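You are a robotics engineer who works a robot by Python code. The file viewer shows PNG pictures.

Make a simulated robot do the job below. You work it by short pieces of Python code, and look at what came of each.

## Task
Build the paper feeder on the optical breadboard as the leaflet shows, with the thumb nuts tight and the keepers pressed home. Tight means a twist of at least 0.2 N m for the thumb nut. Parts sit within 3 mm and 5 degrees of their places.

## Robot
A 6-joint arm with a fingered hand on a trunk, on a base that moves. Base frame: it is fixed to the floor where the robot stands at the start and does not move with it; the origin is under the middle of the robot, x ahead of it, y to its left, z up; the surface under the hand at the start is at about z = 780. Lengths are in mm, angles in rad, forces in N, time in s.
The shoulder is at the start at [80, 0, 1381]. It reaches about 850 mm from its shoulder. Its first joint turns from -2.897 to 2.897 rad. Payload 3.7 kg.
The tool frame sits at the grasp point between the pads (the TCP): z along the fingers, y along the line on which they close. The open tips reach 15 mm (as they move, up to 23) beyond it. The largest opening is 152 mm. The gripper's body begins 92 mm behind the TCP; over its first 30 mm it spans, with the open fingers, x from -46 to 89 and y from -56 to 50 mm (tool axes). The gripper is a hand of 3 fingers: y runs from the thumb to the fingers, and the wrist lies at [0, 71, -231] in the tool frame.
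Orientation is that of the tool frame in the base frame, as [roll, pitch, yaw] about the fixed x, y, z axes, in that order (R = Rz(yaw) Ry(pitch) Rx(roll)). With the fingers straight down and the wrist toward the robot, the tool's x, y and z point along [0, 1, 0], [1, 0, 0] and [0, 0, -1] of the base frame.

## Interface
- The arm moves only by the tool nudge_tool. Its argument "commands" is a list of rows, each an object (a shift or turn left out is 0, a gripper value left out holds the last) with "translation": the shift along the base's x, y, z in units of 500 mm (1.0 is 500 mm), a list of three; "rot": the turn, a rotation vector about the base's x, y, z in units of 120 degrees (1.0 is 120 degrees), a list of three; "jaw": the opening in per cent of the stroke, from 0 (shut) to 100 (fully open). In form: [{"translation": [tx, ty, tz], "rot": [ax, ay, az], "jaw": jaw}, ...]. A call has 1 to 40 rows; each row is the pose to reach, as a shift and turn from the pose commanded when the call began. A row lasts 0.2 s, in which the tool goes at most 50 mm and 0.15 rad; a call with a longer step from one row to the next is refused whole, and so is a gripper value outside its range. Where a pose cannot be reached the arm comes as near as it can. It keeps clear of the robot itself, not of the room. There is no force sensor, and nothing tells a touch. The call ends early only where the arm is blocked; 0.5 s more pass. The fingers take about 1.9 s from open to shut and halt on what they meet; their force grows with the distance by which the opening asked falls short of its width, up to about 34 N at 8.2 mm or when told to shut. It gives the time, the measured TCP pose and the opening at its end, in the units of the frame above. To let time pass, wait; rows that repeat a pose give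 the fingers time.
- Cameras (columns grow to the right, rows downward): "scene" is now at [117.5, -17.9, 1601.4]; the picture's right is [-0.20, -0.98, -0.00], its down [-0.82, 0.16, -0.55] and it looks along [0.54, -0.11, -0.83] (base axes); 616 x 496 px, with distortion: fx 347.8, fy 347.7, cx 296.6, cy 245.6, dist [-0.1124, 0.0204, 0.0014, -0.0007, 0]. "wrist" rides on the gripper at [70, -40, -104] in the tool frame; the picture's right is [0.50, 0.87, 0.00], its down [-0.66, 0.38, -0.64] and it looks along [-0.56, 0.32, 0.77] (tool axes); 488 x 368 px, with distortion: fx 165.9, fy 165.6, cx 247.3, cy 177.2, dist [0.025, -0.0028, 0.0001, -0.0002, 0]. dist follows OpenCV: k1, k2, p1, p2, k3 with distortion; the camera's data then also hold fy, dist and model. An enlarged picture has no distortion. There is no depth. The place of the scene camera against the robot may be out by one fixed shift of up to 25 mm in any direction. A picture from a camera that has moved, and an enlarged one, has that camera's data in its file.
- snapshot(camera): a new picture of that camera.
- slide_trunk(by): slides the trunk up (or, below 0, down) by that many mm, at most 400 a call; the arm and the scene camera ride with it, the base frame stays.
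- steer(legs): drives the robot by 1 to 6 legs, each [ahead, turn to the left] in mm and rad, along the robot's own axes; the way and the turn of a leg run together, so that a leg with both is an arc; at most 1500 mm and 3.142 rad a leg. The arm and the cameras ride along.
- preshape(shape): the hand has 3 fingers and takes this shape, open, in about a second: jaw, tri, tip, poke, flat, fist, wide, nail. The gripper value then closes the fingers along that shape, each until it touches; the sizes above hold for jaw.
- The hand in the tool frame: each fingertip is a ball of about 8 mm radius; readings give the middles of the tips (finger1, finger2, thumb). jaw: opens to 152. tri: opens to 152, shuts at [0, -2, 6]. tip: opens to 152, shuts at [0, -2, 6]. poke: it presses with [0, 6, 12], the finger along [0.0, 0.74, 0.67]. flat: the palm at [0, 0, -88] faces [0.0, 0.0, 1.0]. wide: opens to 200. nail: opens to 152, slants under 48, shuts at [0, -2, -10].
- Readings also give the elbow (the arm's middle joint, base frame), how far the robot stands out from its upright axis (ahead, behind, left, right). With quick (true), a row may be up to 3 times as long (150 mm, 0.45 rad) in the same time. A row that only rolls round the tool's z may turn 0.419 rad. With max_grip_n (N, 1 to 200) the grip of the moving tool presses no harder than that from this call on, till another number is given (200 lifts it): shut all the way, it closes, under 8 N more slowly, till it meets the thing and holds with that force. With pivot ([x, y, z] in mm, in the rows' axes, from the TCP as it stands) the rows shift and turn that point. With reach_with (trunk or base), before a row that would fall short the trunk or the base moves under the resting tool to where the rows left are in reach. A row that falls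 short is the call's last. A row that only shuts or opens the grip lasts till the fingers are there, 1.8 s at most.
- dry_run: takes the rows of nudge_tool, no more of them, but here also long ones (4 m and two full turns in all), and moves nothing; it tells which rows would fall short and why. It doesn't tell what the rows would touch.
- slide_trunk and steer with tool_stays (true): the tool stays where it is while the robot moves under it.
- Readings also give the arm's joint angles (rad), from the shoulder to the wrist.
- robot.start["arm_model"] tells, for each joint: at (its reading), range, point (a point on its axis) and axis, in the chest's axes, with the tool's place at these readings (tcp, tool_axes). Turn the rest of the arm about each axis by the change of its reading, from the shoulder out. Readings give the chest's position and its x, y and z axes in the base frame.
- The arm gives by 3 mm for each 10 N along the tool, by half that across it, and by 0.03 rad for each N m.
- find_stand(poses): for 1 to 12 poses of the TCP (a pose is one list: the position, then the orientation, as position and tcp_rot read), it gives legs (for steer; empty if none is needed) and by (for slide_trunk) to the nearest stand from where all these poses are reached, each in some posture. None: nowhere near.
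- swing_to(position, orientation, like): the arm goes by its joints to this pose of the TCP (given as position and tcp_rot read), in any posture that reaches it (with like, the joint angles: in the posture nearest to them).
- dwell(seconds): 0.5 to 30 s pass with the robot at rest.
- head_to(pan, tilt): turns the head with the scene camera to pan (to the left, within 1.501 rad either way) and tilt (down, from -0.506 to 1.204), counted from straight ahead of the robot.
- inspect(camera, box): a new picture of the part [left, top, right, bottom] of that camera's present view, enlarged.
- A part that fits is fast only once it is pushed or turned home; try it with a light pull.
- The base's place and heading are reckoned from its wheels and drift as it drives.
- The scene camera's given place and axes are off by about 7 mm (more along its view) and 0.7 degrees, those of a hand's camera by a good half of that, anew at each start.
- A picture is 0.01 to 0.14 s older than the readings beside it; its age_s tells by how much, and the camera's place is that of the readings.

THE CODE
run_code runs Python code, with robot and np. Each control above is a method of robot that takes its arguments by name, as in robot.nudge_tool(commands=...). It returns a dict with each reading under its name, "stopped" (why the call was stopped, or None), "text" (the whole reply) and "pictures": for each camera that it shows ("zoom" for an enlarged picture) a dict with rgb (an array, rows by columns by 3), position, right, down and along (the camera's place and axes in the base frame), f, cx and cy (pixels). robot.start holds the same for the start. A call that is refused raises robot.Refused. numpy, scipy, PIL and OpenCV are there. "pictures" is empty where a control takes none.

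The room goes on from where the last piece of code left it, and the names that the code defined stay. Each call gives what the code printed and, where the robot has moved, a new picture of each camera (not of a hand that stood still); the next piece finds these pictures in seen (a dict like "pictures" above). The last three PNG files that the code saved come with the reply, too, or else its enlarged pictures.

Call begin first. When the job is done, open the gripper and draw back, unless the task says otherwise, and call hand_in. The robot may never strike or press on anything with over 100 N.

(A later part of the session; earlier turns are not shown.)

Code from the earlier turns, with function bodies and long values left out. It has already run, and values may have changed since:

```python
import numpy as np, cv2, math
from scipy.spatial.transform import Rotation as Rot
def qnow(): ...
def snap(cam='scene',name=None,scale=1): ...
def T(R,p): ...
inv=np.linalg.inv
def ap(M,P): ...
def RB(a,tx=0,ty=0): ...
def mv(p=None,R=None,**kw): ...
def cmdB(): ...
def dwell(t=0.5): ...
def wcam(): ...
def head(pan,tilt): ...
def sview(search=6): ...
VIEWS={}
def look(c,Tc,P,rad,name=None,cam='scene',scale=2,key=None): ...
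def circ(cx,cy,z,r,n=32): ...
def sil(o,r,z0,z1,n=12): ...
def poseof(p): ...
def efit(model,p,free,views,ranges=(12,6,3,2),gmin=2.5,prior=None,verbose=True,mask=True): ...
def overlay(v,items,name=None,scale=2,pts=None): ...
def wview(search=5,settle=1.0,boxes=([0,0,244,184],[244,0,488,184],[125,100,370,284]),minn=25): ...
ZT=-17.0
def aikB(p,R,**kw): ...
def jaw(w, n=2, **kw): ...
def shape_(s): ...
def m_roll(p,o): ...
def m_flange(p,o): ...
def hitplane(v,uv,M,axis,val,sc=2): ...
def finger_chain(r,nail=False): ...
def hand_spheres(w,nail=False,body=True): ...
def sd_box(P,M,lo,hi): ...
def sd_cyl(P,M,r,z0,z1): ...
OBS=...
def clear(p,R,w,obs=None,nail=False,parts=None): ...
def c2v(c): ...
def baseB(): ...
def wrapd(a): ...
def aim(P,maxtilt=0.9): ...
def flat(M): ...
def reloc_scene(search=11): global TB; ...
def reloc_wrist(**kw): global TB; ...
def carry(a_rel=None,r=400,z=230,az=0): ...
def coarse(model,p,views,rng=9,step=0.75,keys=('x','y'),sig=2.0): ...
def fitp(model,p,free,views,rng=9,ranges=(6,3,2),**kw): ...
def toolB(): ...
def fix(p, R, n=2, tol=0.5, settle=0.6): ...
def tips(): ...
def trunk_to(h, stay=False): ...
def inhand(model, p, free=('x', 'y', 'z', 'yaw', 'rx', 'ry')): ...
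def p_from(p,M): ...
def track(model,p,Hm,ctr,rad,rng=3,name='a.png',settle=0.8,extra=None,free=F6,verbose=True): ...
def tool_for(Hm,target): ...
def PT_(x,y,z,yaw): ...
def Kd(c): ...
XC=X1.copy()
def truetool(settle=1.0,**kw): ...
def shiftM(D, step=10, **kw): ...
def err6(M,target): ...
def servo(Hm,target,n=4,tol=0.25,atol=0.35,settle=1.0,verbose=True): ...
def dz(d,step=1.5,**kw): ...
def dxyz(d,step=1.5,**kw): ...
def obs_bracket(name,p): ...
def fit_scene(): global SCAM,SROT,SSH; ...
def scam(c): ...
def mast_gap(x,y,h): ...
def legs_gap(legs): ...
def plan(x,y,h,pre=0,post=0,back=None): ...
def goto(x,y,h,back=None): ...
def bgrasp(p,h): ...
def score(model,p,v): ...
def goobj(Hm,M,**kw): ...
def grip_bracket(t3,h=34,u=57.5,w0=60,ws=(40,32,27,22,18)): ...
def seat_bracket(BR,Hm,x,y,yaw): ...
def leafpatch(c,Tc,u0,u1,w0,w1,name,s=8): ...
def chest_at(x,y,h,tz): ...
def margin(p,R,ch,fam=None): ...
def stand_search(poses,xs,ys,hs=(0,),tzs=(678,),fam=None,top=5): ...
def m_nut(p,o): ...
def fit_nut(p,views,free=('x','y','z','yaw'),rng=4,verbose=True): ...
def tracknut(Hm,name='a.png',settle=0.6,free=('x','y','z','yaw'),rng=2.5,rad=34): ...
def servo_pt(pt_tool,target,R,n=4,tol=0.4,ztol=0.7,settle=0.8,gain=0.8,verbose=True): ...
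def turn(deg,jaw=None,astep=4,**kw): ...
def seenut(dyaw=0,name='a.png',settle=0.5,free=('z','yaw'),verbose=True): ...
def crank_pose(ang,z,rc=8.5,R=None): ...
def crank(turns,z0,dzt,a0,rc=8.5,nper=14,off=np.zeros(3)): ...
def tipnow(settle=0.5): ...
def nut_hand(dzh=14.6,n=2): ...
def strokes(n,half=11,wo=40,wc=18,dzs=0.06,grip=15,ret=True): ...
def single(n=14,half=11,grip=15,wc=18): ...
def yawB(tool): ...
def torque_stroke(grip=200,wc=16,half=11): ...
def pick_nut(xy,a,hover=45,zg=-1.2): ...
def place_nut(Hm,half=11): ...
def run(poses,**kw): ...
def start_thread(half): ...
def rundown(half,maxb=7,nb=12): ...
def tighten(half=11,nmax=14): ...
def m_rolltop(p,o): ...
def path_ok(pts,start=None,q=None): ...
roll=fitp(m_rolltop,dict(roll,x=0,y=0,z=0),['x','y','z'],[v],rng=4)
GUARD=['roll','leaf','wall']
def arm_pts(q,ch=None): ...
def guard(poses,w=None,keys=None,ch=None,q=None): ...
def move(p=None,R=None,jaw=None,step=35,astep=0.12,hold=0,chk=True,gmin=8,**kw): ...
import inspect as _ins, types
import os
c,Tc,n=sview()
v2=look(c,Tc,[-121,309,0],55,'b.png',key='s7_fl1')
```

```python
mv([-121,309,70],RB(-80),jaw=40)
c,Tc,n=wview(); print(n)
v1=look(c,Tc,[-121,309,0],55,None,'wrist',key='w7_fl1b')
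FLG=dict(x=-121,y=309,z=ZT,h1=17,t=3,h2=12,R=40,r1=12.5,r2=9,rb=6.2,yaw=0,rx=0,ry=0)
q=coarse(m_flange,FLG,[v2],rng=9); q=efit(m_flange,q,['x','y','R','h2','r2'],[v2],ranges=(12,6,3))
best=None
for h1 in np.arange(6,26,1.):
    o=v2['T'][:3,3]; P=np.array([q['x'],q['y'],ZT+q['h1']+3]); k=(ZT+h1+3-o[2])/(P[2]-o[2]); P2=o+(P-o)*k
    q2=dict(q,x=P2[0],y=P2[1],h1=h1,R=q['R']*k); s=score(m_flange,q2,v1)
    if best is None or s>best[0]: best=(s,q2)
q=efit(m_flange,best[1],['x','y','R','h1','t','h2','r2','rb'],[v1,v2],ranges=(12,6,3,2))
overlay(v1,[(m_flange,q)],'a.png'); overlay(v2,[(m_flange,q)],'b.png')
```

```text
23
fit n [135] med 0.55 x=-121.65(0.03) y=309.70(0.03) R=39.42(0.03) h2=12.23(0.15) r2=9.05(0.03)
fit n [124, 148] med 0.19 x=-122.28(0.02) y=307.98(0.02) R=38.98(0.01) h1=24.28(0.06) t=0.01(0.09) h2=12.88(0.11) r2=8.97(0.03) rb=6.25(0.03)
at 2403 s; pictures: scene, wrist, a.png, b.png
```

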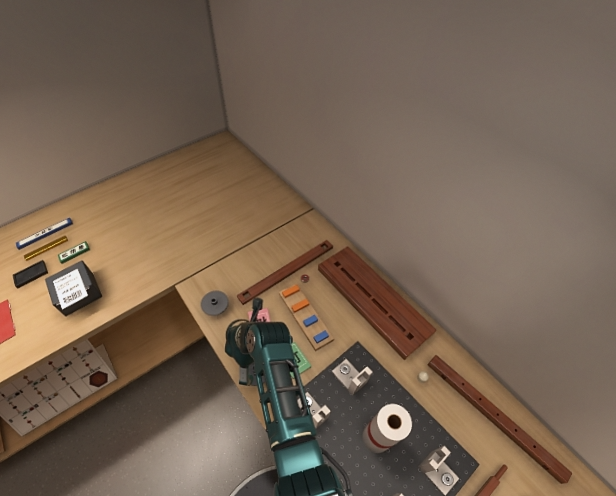

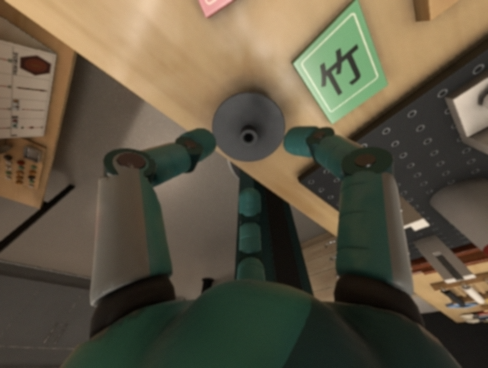

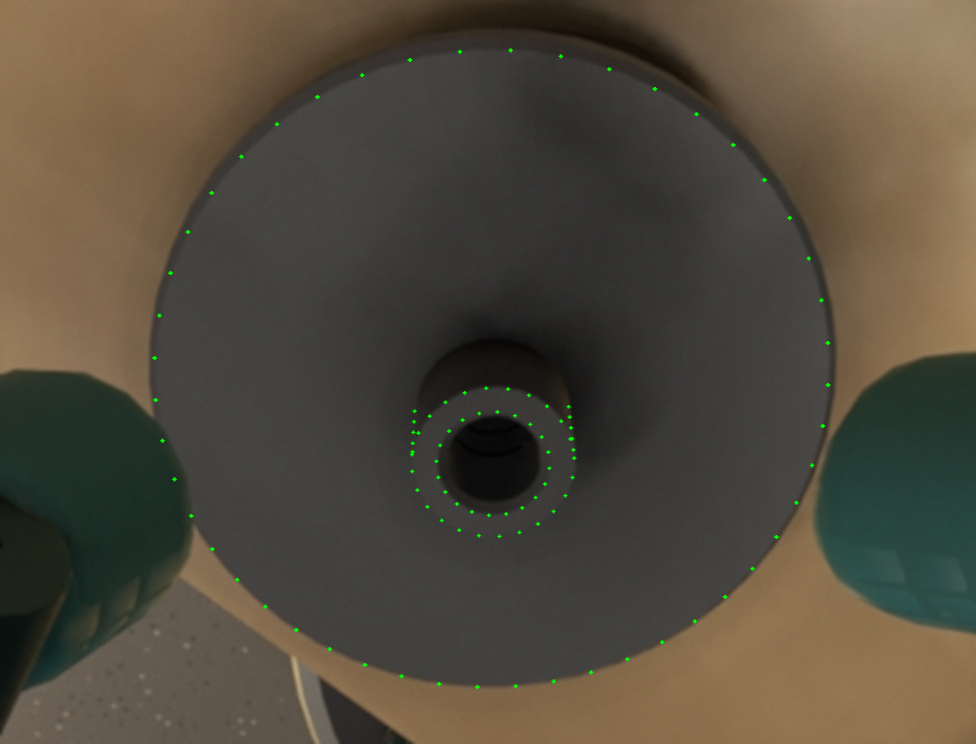

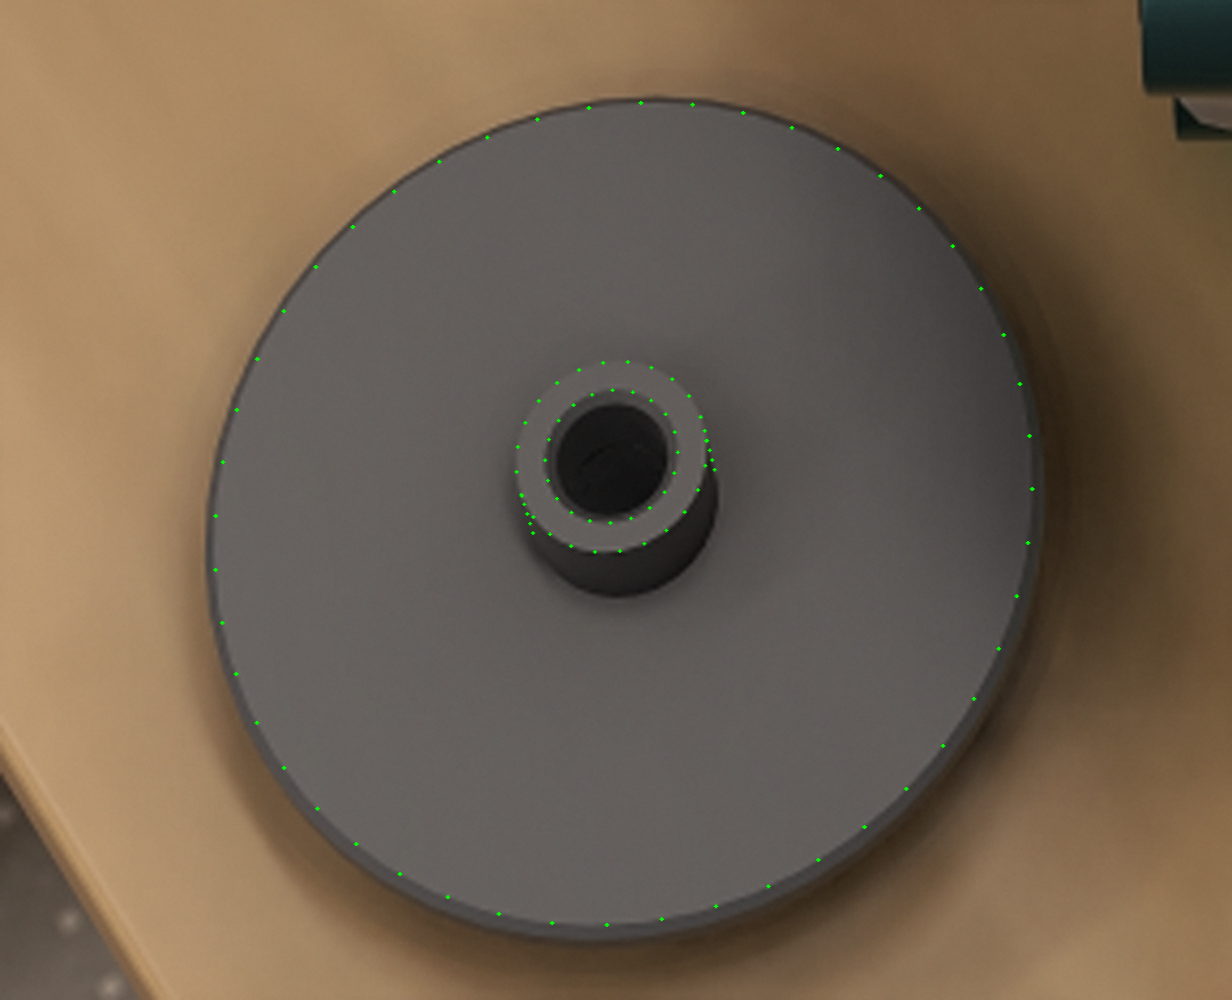

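```python
def m_fl(p,o):
    # origin: centre of the disc's outer face; +z toward the small hub
    t=p['t']; h=p['h2']; R=p['R']; c=p['c']; L=p['h1']
    E=[circ(0,0,0,R-c,64),circ(0,0,-t+p['c2'],R,64),circ(0,0,h,p['r2'],28),circ(0,0,0.05,p['r2']+0.05,28),circ(0,0,h,p['rb'],20)]+sil(o,p['r2'],0,h,6)
    if p.get('under'): E+=sil(o,p['r1'],-t-L,-t,8)+[circ(0,0,-t-L+p['c1'],p['r1'],24)]
    return E,[('c',R-c-0.1,-t,-0.02),('c',R-0.1,-t+p['c2']+0.02,-c),('c',p['r2']-0.1,0,h-0.02),('c',p['r1']-0.1,-t-L,-t)]
FLG=dict(x=q['x'],y=q['y'],z=ZT+24.3,t=4,c=1,c2=0,h1=20,h2=13,R=40,r1=12.5,r2=9,rb=6.2,c1=1,yaw=0,rx=0,ry=0)
FLG=efit(m_fl,FLG,['x','y','z','R','c','t','h2','r2','rb'],[v1,v2],ranges=(5,3,2))
overlay(v1,[(m_fl,FLG)],'b.png')
mv([FLG['x'],FLG['y'],40],RB(-80),jaw=100*40/152)
c,Tc,n=wview(); print(n); tool=Tc@inv(XC); print(tool[:3,3], toolB()[:3,3])
v3=look(c,Tc,[FLG['x'],FLG['y'],7],50,None,'wrist',key='w7_fl1c')
q=fitp(m_fl,FLG,['x','y','z','t','h2','c'],[v3],rng=3)
overlay(v3,[(m_fl,q)],'a.png')
```

```text
fit n [145, 168] med 0.18 x=-122.27(0.02) y=307.98(0.02) z=7.27(0.05) R=39.95(0.07) c=0.96(0.07) t=4.12(0.38) h2=12.86(0.09) r2=8.96(0.02) rb=6.26(0.03)
0
[-121.802  308.339   39.529] [-121.802  308.339   39.529]
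fit n [115] med 0.08 x=-120.22(0.07) y=309.01(0.07) z=6.17(0.19) t=3.79(0.59) h2=12.85(0.10) c=0.98(0.06)
at 2405 s; pictures: scene, wrist, b.png, a.png
```

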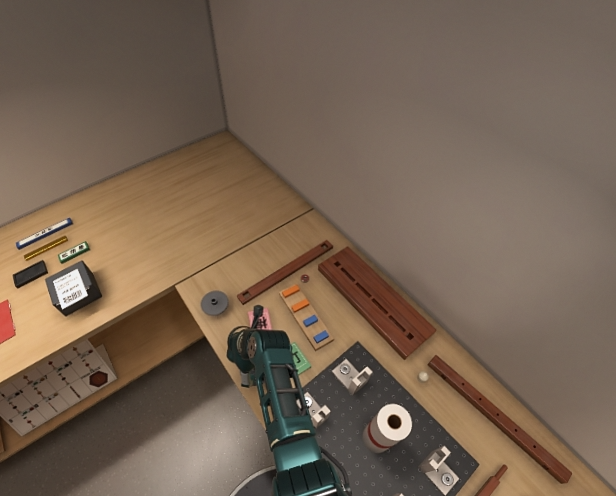

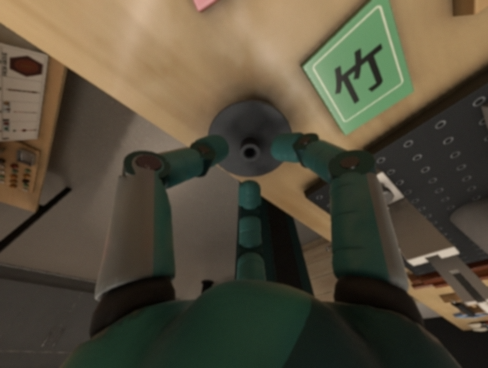

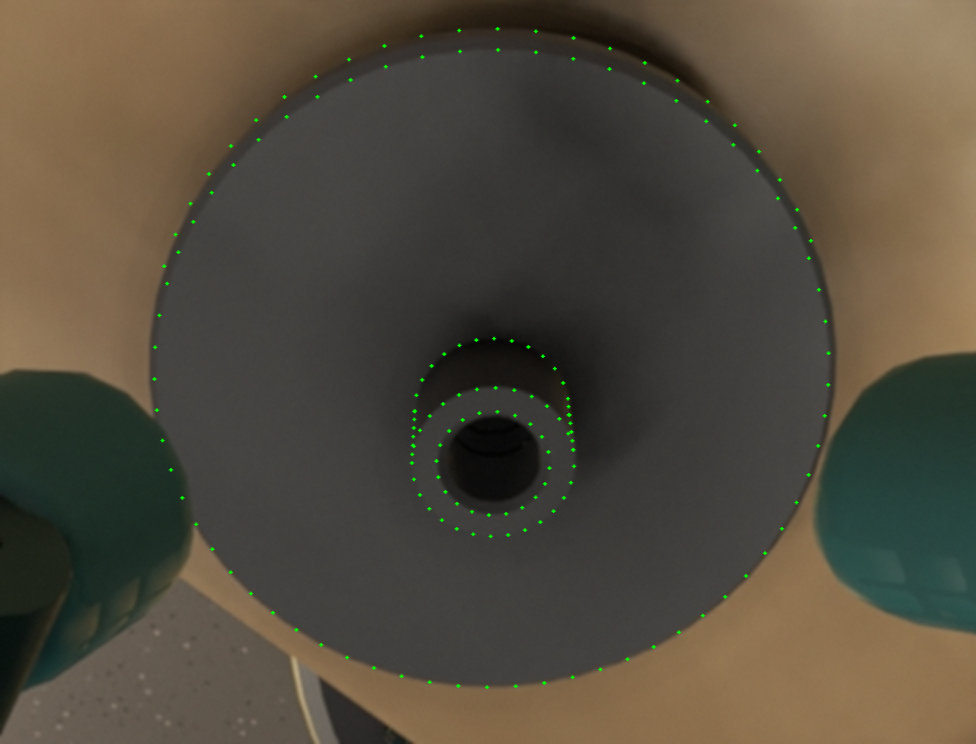

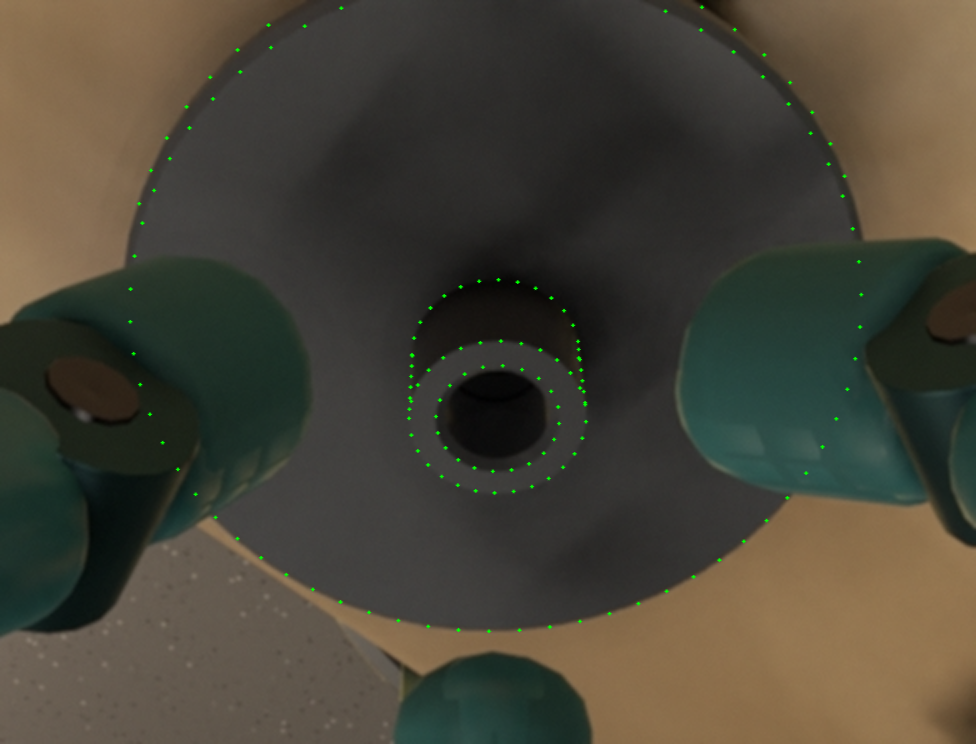

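```python
def seerel(model,p,M,ctr=(0,0,0),rad=50,free=('x','y','z'),rng=3,name='a.png',settle=0.7,verbose=False,rings=False):
    # M: expected pose (board frame); returns fitted pose, tool pose (same frame), n rings
    if rings: c,Tc,n=wview(settle=settle)
    else: dwell(settle); c=snap('wrist'); Tc=wcam(); n=0
    q=dict(p,M=M,x=0,y=0,z=0,yaw=0,rx=0,ry=0)
    v=look(c,Tc,ap(M,ctr),rad,None,'wrist')
    q=fitp(model,q,list(free),[v],rng=rng,verbose=verbose)
    if name: overlay(v,[(model,q)],name)
    global LASTV; LASTV=v
    return poseof(q),Tc@inv(XC),n
def centre_on(model,p,M,dzt,R,n=3,tol=0.6,**kw):
    # bring the TCP to the object's origin + dzt, by relative looks
    for i in range(n+1):
        M,tool,k=seerel(model,p,M,**kw); e=M[:3,3]+np.array([0,0,dzt])-tool[:3,3]; print(' off',np.round(e,2))
        if (np.linalg.norm(e[:2])<tol and abs(e[2])<0.8) or i==n: return M,tool
        dxyz(e,step=6)
FLG.update(R=40,c=1,t=4,h2=12.9,r2=9,rb=6.25)
Mf=T(np.eye(3),[q['x'],q['y'],q['z']])
mv([q['x'],q['y'],q['z']+17],RB(-80),step=8)
Mf,tool=centre_on(m_fl,FLG,Mf,14.8,RB(-80))
jaw(26,max_grip_n=10); jaw(20); print(tips()); jaw(16); print(tips()); jaw(12); print(tips())
Mf2,tool,k=seerel(m_fl,FLG,Mf,free=('x','y','z','rx','ry'),verbose=True); Hm=inv(tool)@Mf2; print(Hm)
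```

```text
off [-0.75 -0.48 -1.75]
 off [-0.3   0.03 -0.19]
w 23.3 r [13.8 15.7 17. ] z [4.9 4.3 3.8]
w 22.3 r [13.8 14.8 15.5] z [4.9 3.6 4.1]
w 20.7 r [13.8 14.8 15.5] z [4.9 3.6 4.1]
fit n [71] med 0.1 x=-1.26(0.06) y=2.29(0.05) z=0.27(0.11) rx=-0.29(0.15) ry=-0.30(0.14)
[[ 0.984  0.18  -0.002 -1.199]
 [ 0.18  -0.984 -0.007 -1.342]
 [-0.003  0.007 -1.    14.623]
 [ 0.     0.     0.     1.   ]]
at 2412 s; pictures: scene, wrist, a.png
```

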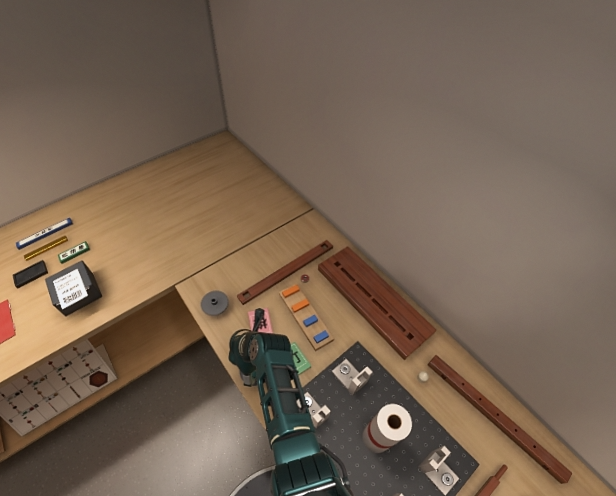

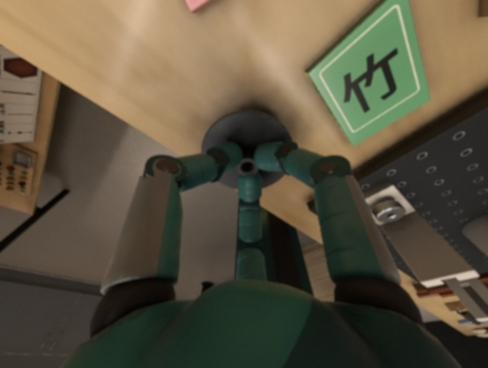

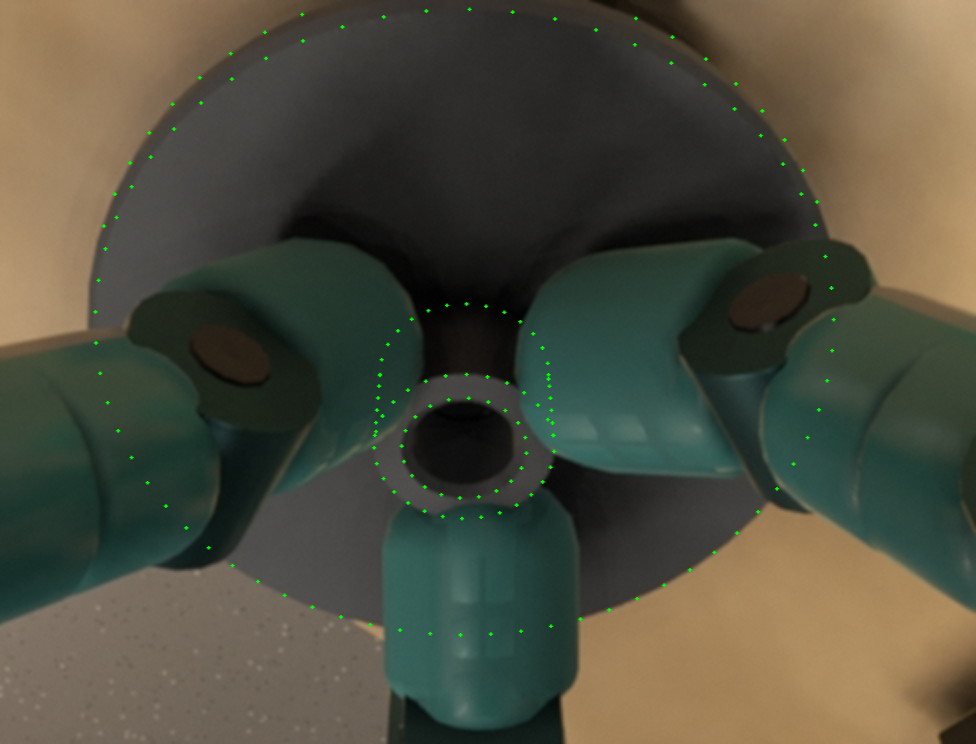

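```python
def seeheld(model,p,Hm,ctr=(0,0,0),rad=55,free=('x','y','z','rx','ry'),rings=False,verbose=False,**kw):
    if rings: c,Tc,n=wview(settle=kw.pop('settle',0.8))
    else: dwell(kw.pop('settle',0.6)); c=snap('wrist'); Tc=wcam(); n=0
    tool=Tc@inv(XC); M=tool@Hm
    q=dict(p,M=M,x=0,y=0,z=0,yaw=0,rx=0,ry=0)
    v=look(c,Tc,ap(M,ctr),rad,None,'wrist'); q=fitp(model,q,list(free),[v],rng=kw.get('rng',2),verbose=verbose)
    if kw.get('name','a.png'): overlay(v,[(model,q)],kw.get('name','a.png'))
    global LASTV,LASTC; LASTV=v; LASTC=(c,Tc)
    print('held shift',' '.join('%s %.2f'%(k,q[k]) for k in free),'n',n)
    return inv(tool)@poseof(q),tool,n
dz(8,step=4)
Hm,tool,n=seeheld(m_fl,FLG,Hm); print(tips())
dz(40,step=10)
Hm,tool,n=seeheld(m_fl,FLG,Hm); print(tips()); print(Hm)
```

```text
held shift x 0.05 y -0.28 z -0.12 rx -1.70 ry -0.35 n 0
w 20.7 r [13.8 14.8 15.5] z [4.9 3.6 4.1]
held shift x -0.25 y 0.36 z 0.27 rx 2.33 ry 0.91 n 0
w 22.9 r [13.8 14.8 16.2] z [4.9 3.6 3.6]
[[ 0.984  0.18   0.005 -1.375]
 [ 0.18  -0.984  0.005 -1.465]
 [ 0.006 -0.004 -1.    14.485]
 [ 0.     0.     0.     1.   ]]
at 2415 s; pictures: scene, wrist, a.png
```

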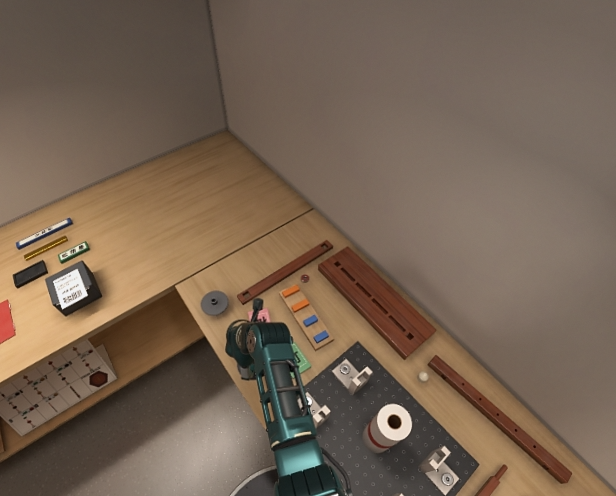

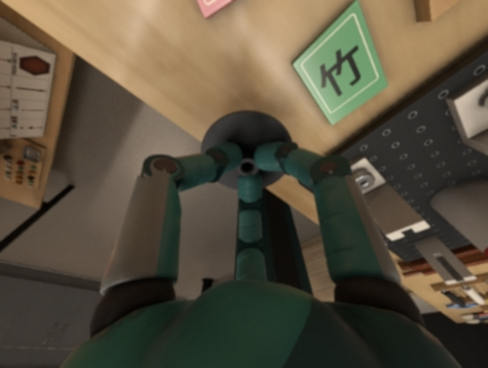

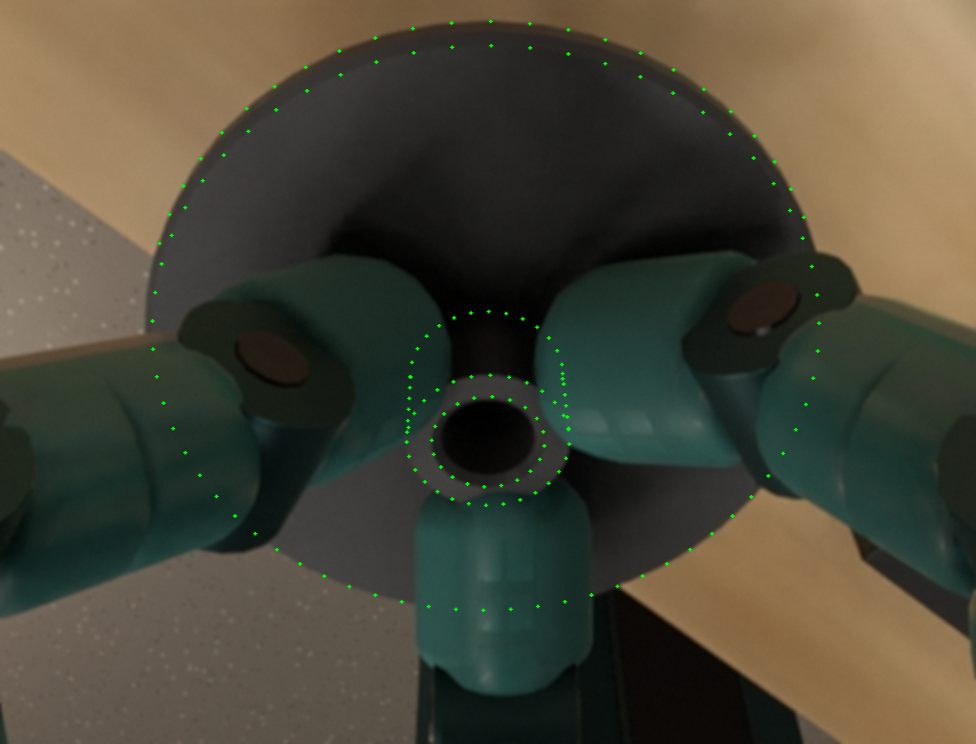

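```python
aim([0,0,60]); c,Tc,n=sview(); print(n)
vr=look(c,Tc,[0,0,150],70,None,key='s7_roll')
roll=efit(m_rolltop,roll,['x','y'],[vr],ranges=(4,2)); overlay(vr,[(m_rolltop,roll)],'b.png')
print(baseB(), qnow())
for a in (-80,-100,-120,-140):
    print(a,[np.round(q_,2) for q_ in aikB([0,0,240],RB(a))], path_ok([([-80,250,245],RB(-80)),([0,0,245],RB(a)),([0,0,195],RB(a))]))
```

```text
107
fit n [176] med 0.3 x=-0.51(0.03) y=-0.32(0.02)
[-326.565  -71.102   -0.131] [-1.15   0.133  0.     1.398  0.456 -0.976  2.388]
check fail at 19 of 27 [ 629.  -41. 1045.] s None prev [-0.377 -0.034  0.     2.295  0.753 -1.971  2.18 ] all [array([-0.301, -0.035,  0.   ,  2.297,  0.783, -2.011,  2.134]), array([-0.301, -0.035,  0.   ,  2.297, -2.359,  2.011, -1.007]), array([-0.301,  1.599,  0.   , -1.826,  1.945, -0.755, -0.332]), array([-0.301,  1.599,  0.   , -1.826, -1.197,  0.755,  2.809])]
-80 [] False
-100 [array([-0.01, -0.08,  0.  ,  2.32,  0.76, -1.97,  2.15])] True
-120 [array([-0.05, -0.15,  0.  ,  2.39,  0.59, -1.78,  2.4 ])] True
-140 [array([-0.13, -0.2 ,  0.  ,  2.44,  0.35, -1.62,  2.71])] True
at 2417 s; pictures: scene, wrist, b.png
```

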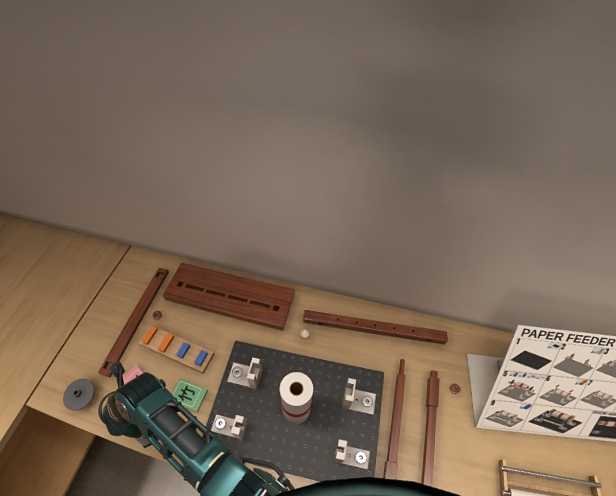

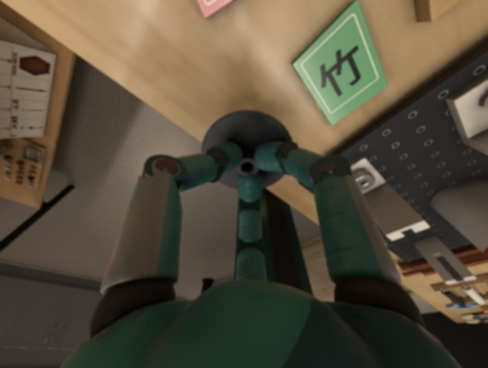

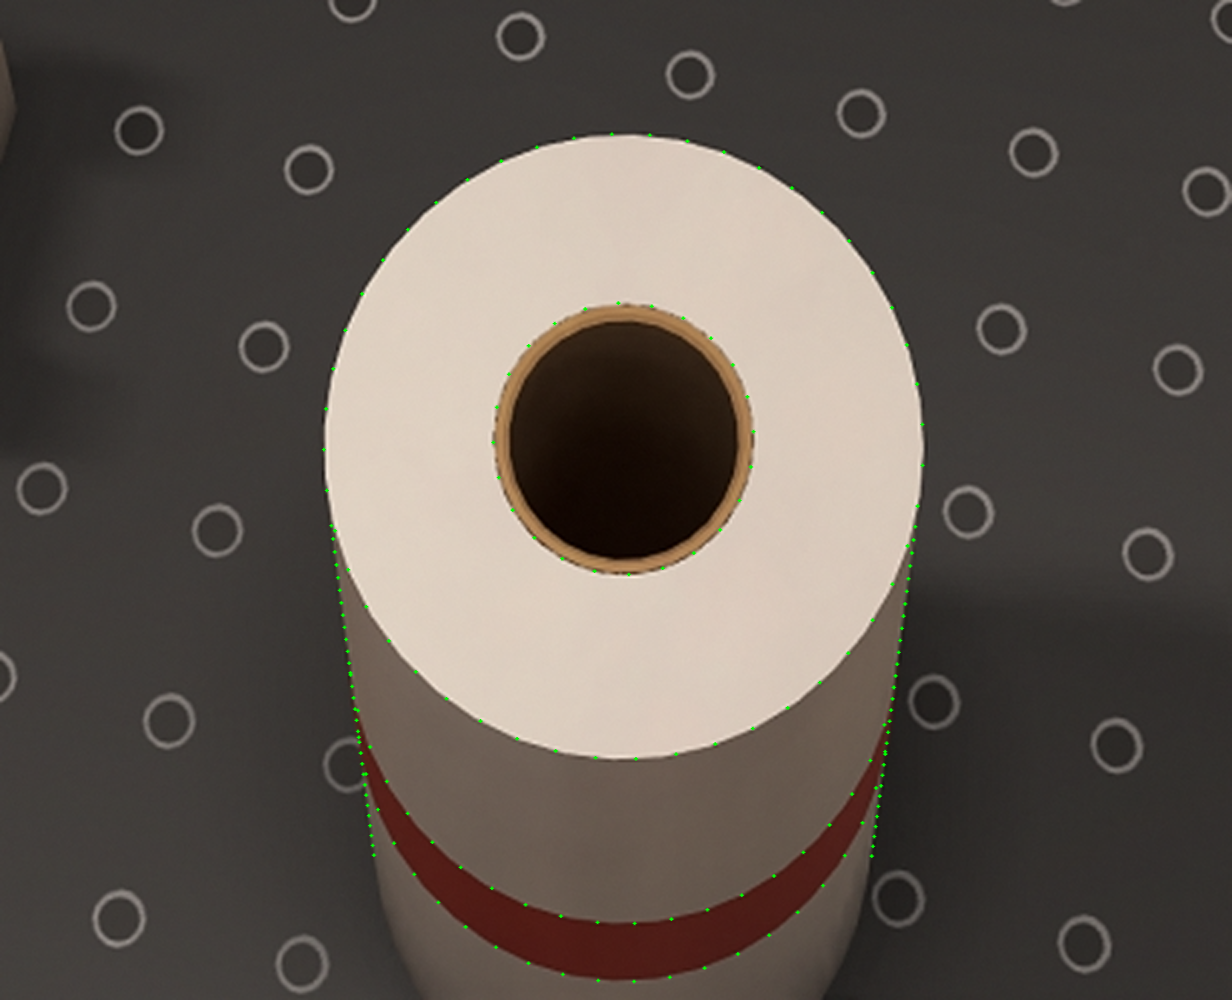

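```python
mv([-80,250,245],RB(-85),step=25)
mv([0,100,260],RB(-115),step=25)
c,Tc,n=wview(); print(n)
vw=look(c,Tc,[0,0,160],60,None,'wrist')
q=efit(m_rolltop,roll,['x','y'],[vw],ranges=(6,3,2)); overlay(vw,[(m_rolltop,q)],'b.png')
mv([0,0,260],RB(-115),step=20)
Hm,tool,n=seeheld(m_fl,FLG,Hm,rings=True); print(tool@Hm)
c,Tc=LASTC
vw2=look(c,Tc,[0,0,140],70,None,'wrist')
q=efit(m_rolltop,roll,['x','y'],[vw2],ranges=(4,3,2)); overlay(vw2,[(m_rolltop,q)],'c.png')
```

```text
77
fit n [144] med 0.28 x=-0.21(0.02) y=-0.13(0.03)
held shift x 0.18 y 0.06 z -0.30 rx 0.75 ry -0.44 n 99
[[  0.821   0.571  -0.008   0.084]
 [ -0.571   0.821  -0.015   0.643]
 [ -0.001   0.017   1.    245.189]
 [  0.      0.      0.      1.   ]]
fit n [118] med 0.24 x=-0.10(0.04) y=-0.18(0.03)
at 2424 s; pictures: scene, wrist, b.png, a.png, c.png
```

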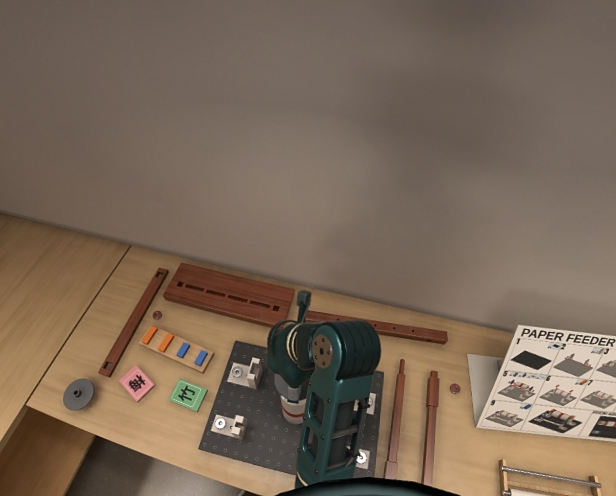

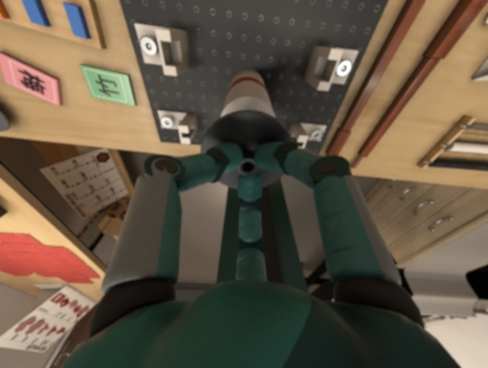

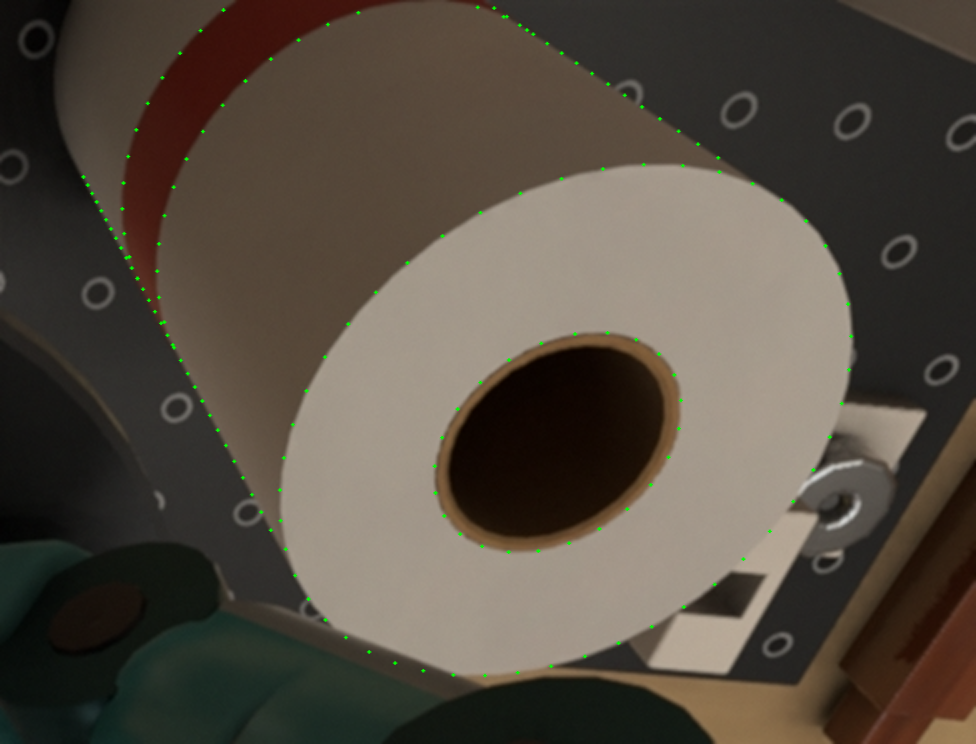

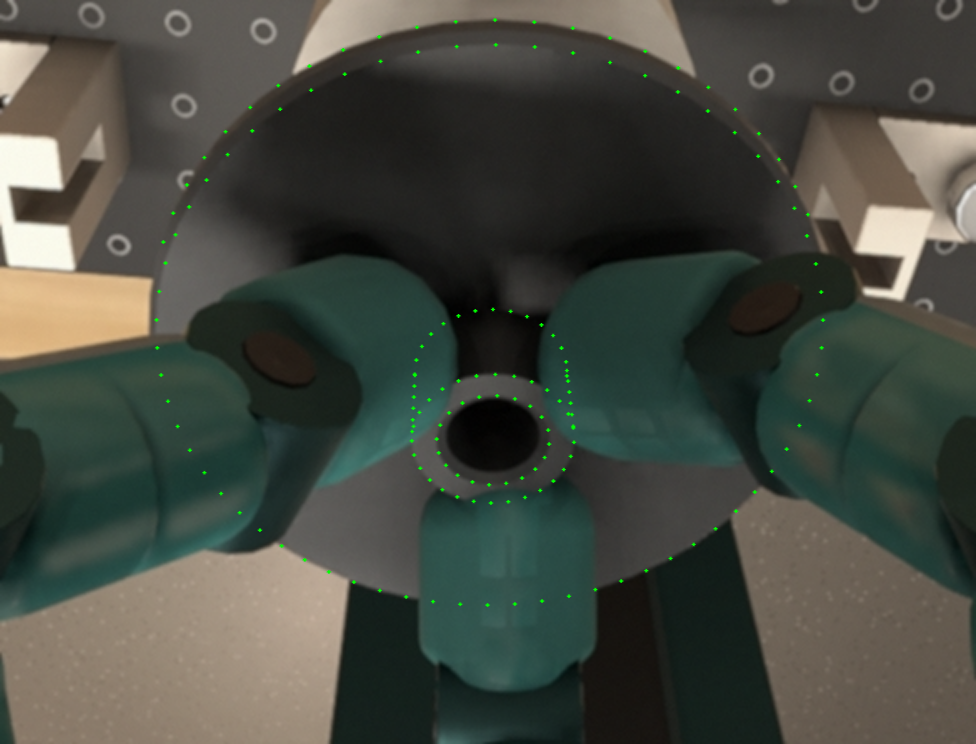

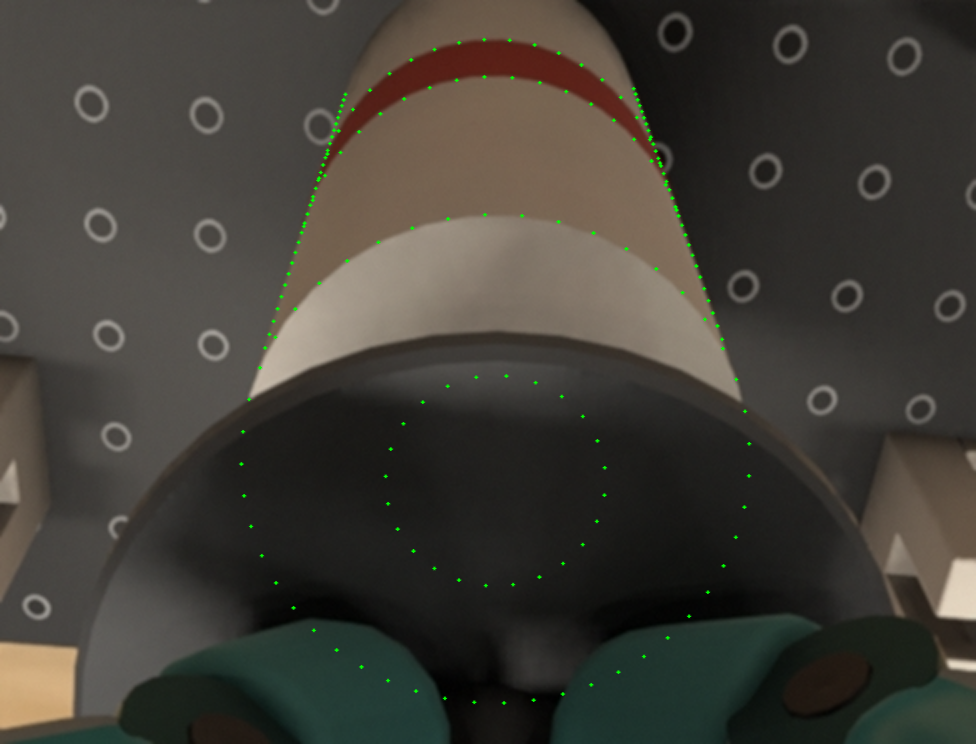

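```python
roll.update(x=-0.2,y=-0.15)
GUARD[:]=['leaf','wall']
def align_axis(Hm,pt,target,axis,n=4,tol=0.35,atol=0.8,ztol=0.9,ax_o=(0,0,1),gain=0.85):
    # bring object point pt to target and the object's ax_o along axis; true tool pose from the rings
    axis=np.array(axis,float)/np.linalg.norm(axis)
    for i in range(n+1):
        tool,k=truetool(0.8); M=tool@Hm; P=ap(M,pt); e=P-np.array(target); a=M[:3,:3]@np.array(ax_o,float); er=np.cross(a,axis)
        ea=e@axis; el=e-ea*axis
        print(' align',k,np.round(e,2),np.round(np.degrees(er),2))
        if (np.linalg.norm(el)<tol and abs(ea)<ztol and np.degrees(np.linalg.norm(er))<atol) or i==n: return M
        D=T(Rot.from_rotvec(er*(np.degrees(np.linalg.norm(er))>atol*0.7)).as_matrix(),[0,0,0])
        D[:3,3]=P-D[:3,:3]@P-e*(gain if np.linalg.norm(e)<2 else 1); shiftM(D,step=6)
dz(-33,step=10)
Hm,tool,n=seeheld(m_fl,FLG,Hm,rings=True)
M=align_axis(Hm,[0,0,-24],[roll['x'],roll['y'],183],[0,0,1])
for d in (-2.5,-2.5,-3):
    dz(d); Hm2,tool,n=seeheld(m_fl,FLG,Hm,rings=True); M=tool@Hm2; print(np.round(ap(M,[0,0,-24]),2),np.round(M[:3,2],3),'cmd z',round(cmdB()[0][2],1),'tool z',round(tool[2,3],1),tips())
```

```text
held shift x 0.16 y -0.26 z 0.17 rx -2.25 ry 0.15 n 98
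 align 98 [-1.04 -0.01  6.04] [ 0.85 -0.6   0.  ]
 align 102 [-0.21 -0.32 -0.64] [ 0.24 -0.19  0.  ]
 align 103 [-0.46  0.7  -0.76] [ 0.25 -0.2   0.  ]
 align 102 [0.51 0.29 0.23] [ 0.24 -0.2   0.  ]
 align 102 [0.51 0.28 0.25] [ 0.23 -0.18  0.  ]
held shift x -0.37 y 0.17 z -0.34 rx 1.23 ry 0.17 n 102
[  0.22  -0.01 180.11] [-0.007 -0.015  1.   ] cmd z 219.5 tool z 219.0 w 20.4 r [12.9 15.9 16. ] z [5.  3.2 4.4]
held shift x -0.24 y 0.13 z -0.31 rx 1.19 ry 0.13 n 99
[  0.35  -0.11 178.35] [-0.006 -0.014  1.   ] cmd z 217.0 tool z 217.3 w 20.8 r [12.9 15.1 16. ] z [5.  3.7 4.4]
held shift x -0.15 y 0.10 z -0.18 rx 0.88 ry -0.85 n 100
[ -0.41  -0.65 175.12] [-0.017 -0.     1.   ] cmd z 214.0 tool z 213.9 w 20.8 r [12.9 15.1 16. ] z [5.  3.7 4.4]
at 2439 s; pictures: scene, wrist, a.png
```

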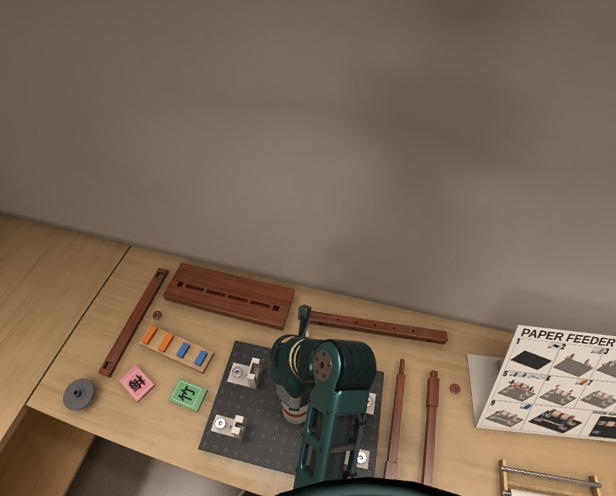

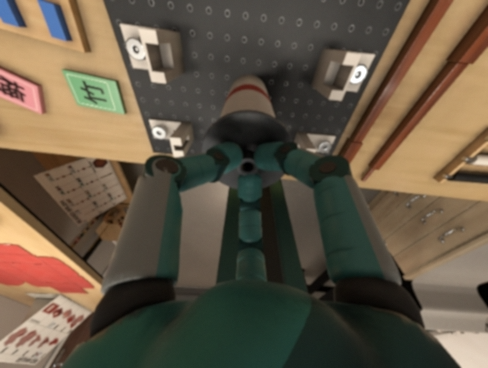

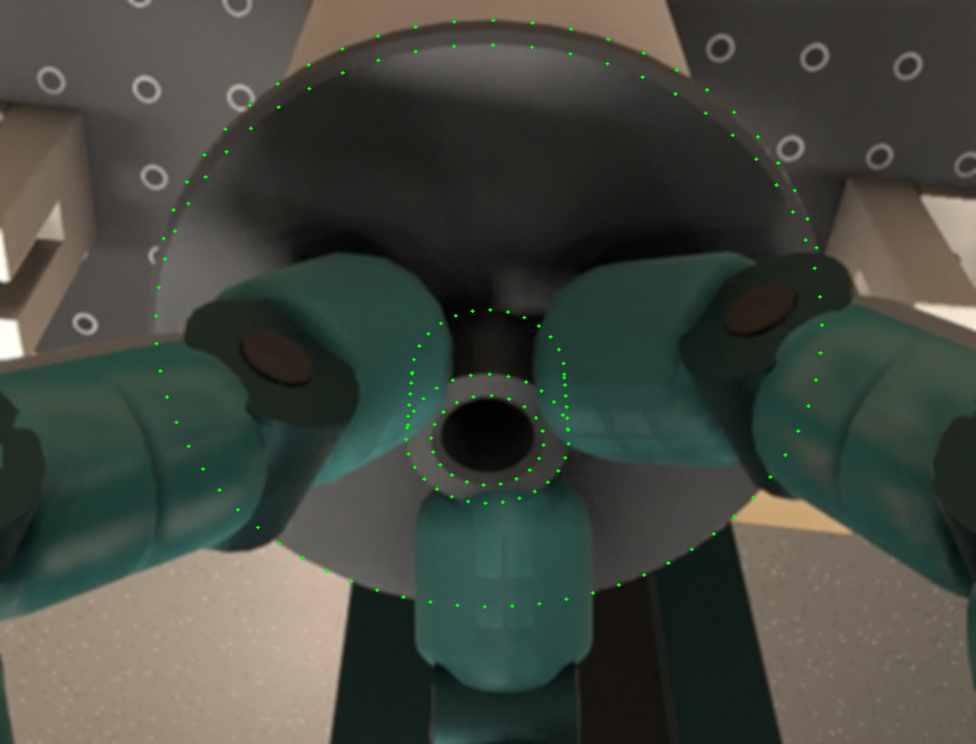

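```python
for d in (-4,-4,-3):
    dz(d); Hm2,tool,n=seeheld(m_fl,FLG,Hm,rings=True); M=tool@Hm2; print(np.round(ap(M,[0,0,-24]),2),np.round(M[:3,2],3),'cmd z',round(cmdB()[0][2],1),'tool z',round(tool[2,3],1),tips())
jaw(26); jaw(40); dwell(0.5)
M0=M.copy(); M0[2,3]-=2
MA,tool,n=seerel(m_fl,FLG,M0,rings=True,free=('x','y','z','rx','ry'),verbose=True,rng=4); print(MA)
```

```text
held shift x -0.11 y -0.03 z -0.26 rx 0.34 ry -0.44 n 99
[ -0.3    0.   171.12] [-0.006  0.004  1.   ] cmd z 210.0 tool z 210.0 w 20.7 r [12.9 15.1 16. ] z [5.  3.7 4.4]
held shift x -0.11 y -0.00 z -0.15 rx 0.40 ry -0.78 n 97
[ -0.11  -0.02 167.29] [-0.011  0.007  1.   ] cmd z 206.0 tool z 206.0 w 21.1 r [12.9 15.1 16. ] z [5.  3.7 4.4]
held shift x -0.15 y -0.10 z -0.20 rx -0.02 ry -0.75 n 98
[ -0.18   0.02 164.02] [-0.007  0.012  1.   ] cmd z 203.0 tool z 202.8 w 20.9 r [13.2 15.1 16. ] z [3.8 3.7 4.4]
fit n [125] med 0.16 x=0.05(0.05) y=-0.22(0.05) z=-1.13(0.10) rx=0.17(0.14) ry=0.76(0.12)
[[  0.821   0.571   0.002  -0.419]
 [ -0.571   0.821   0.002   0.086]
 [ -0.001  -0.003   1.    184.89 ]
 [  0.      0.      0.      1.   ]]
at 2447 s; pictures: scene, wrist, a.png
```

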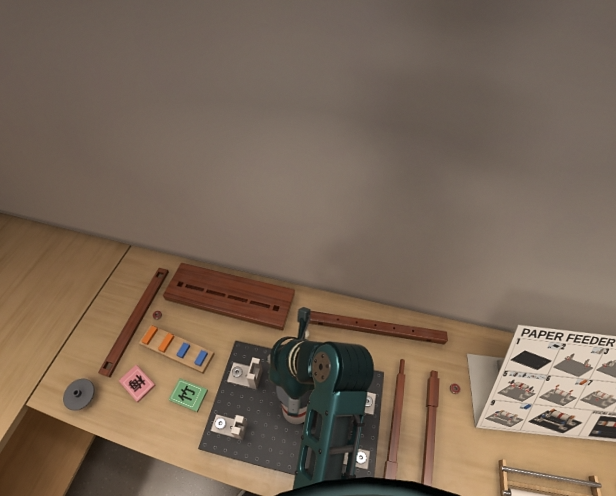

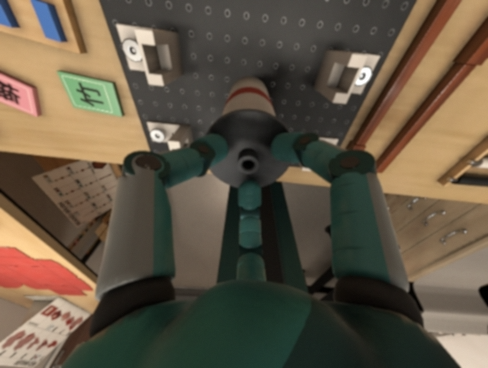

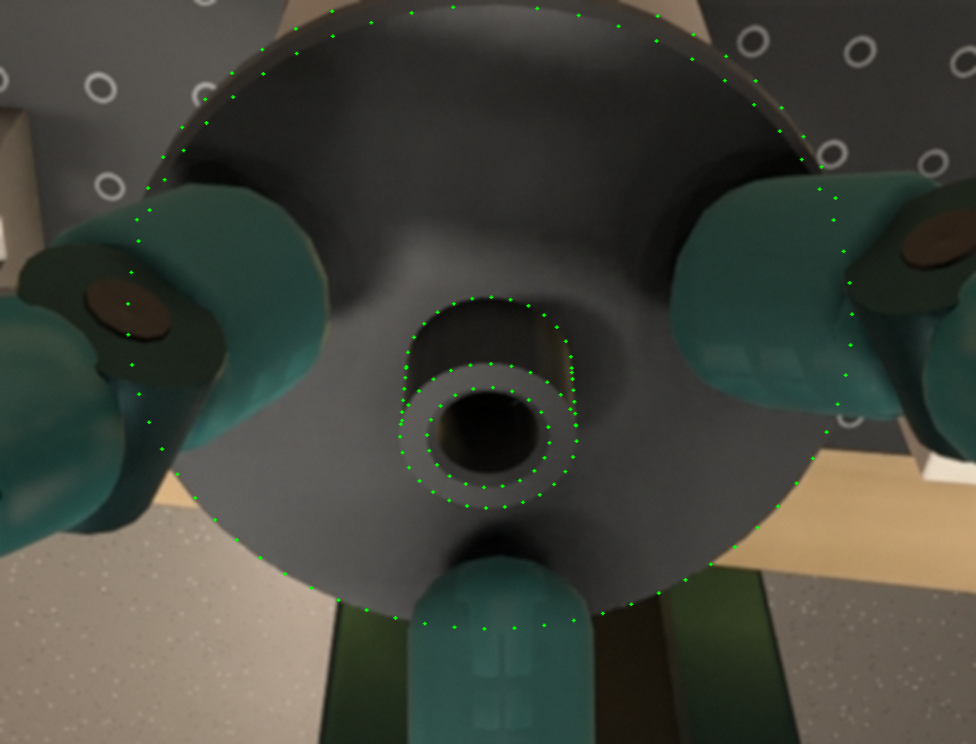

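```python
jaw(28)
for d in (-3,-3,-3):
    dz(d); tool,n=truetool(0.6); print('cmd',round(cmdB()[0][2],1),'tool',np.round(tool[:3,3],2),tips())
dz(7)
MA,tool,n=seerel(m_fl,FLG,MA,rings=True,free=('x','y','z'),verbose=True,rng=2); print(MA[:3,3],tool[:3,3])
dz(MA[2,3]+14.9-tool[2,3])
jaw(22,max_grip_n=6); jaw(18); jaw(14); print(tips())
M1,tool,n=seerel(m_fl,FLG,MA,rings=True,free=('x','y','z'),rng=2); print(M1[:3,3],tool[:3,3])
dz(4)
M0=M1.copy(); M0[2,3]+=4
M2,tool,n=seerel(m_fl,FLG,M0,rings=True,free=('x','y','z'),rng=2); print(M2[:3,3],tool[:3,3])
c,Tc,n=sview(); vr=look(c,Tc,[0,0,60],75,None)
q=efit(m_roll,roll,['x','y','z'],[vr],ranges=(6,3,2)); overlay(vr,[(m_roll,q)],'b.png')
```

```text
cmd 200.0 tool [  0.21  -1.26 200.36] w 28.3 r [22.4 22.1 22.4] z [6.5 5.1 5.4]
cmd 197.0 tool [ -0.1   -1.55 200.06] w 27.3 r [22.4 22.1 22.2] z [6.5 5.1 5.2]
cmd 194.0 tool [ -0.53  -1.56 200.01] w 27.8 r [22.4 22.1 23.2] z [6.5 5.1 6.5]
fit n [124] med 0.19 x=-0.02(0.04) y=-0.02(0.04) z=0.02(0.09)
[ -0.449   0.077 184.912] [ -0.181  -2.053 200.964]
w 19.5 r [14.4 15.1 15.7] z [4.8 5.3 5.2]
[  0.114  -0.29  184.93 ] [  0.466  -1.758 200.755]
[  0.238  -0.449 187.935] [  0.464  -1.777 203.474]
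fit n [63] med 0.31 x=0.14(0.49) y=-0.10(0.18) z=-2.82(2.48)
at 2460 s; pictures: scene, wrist, a.png, b.png
```

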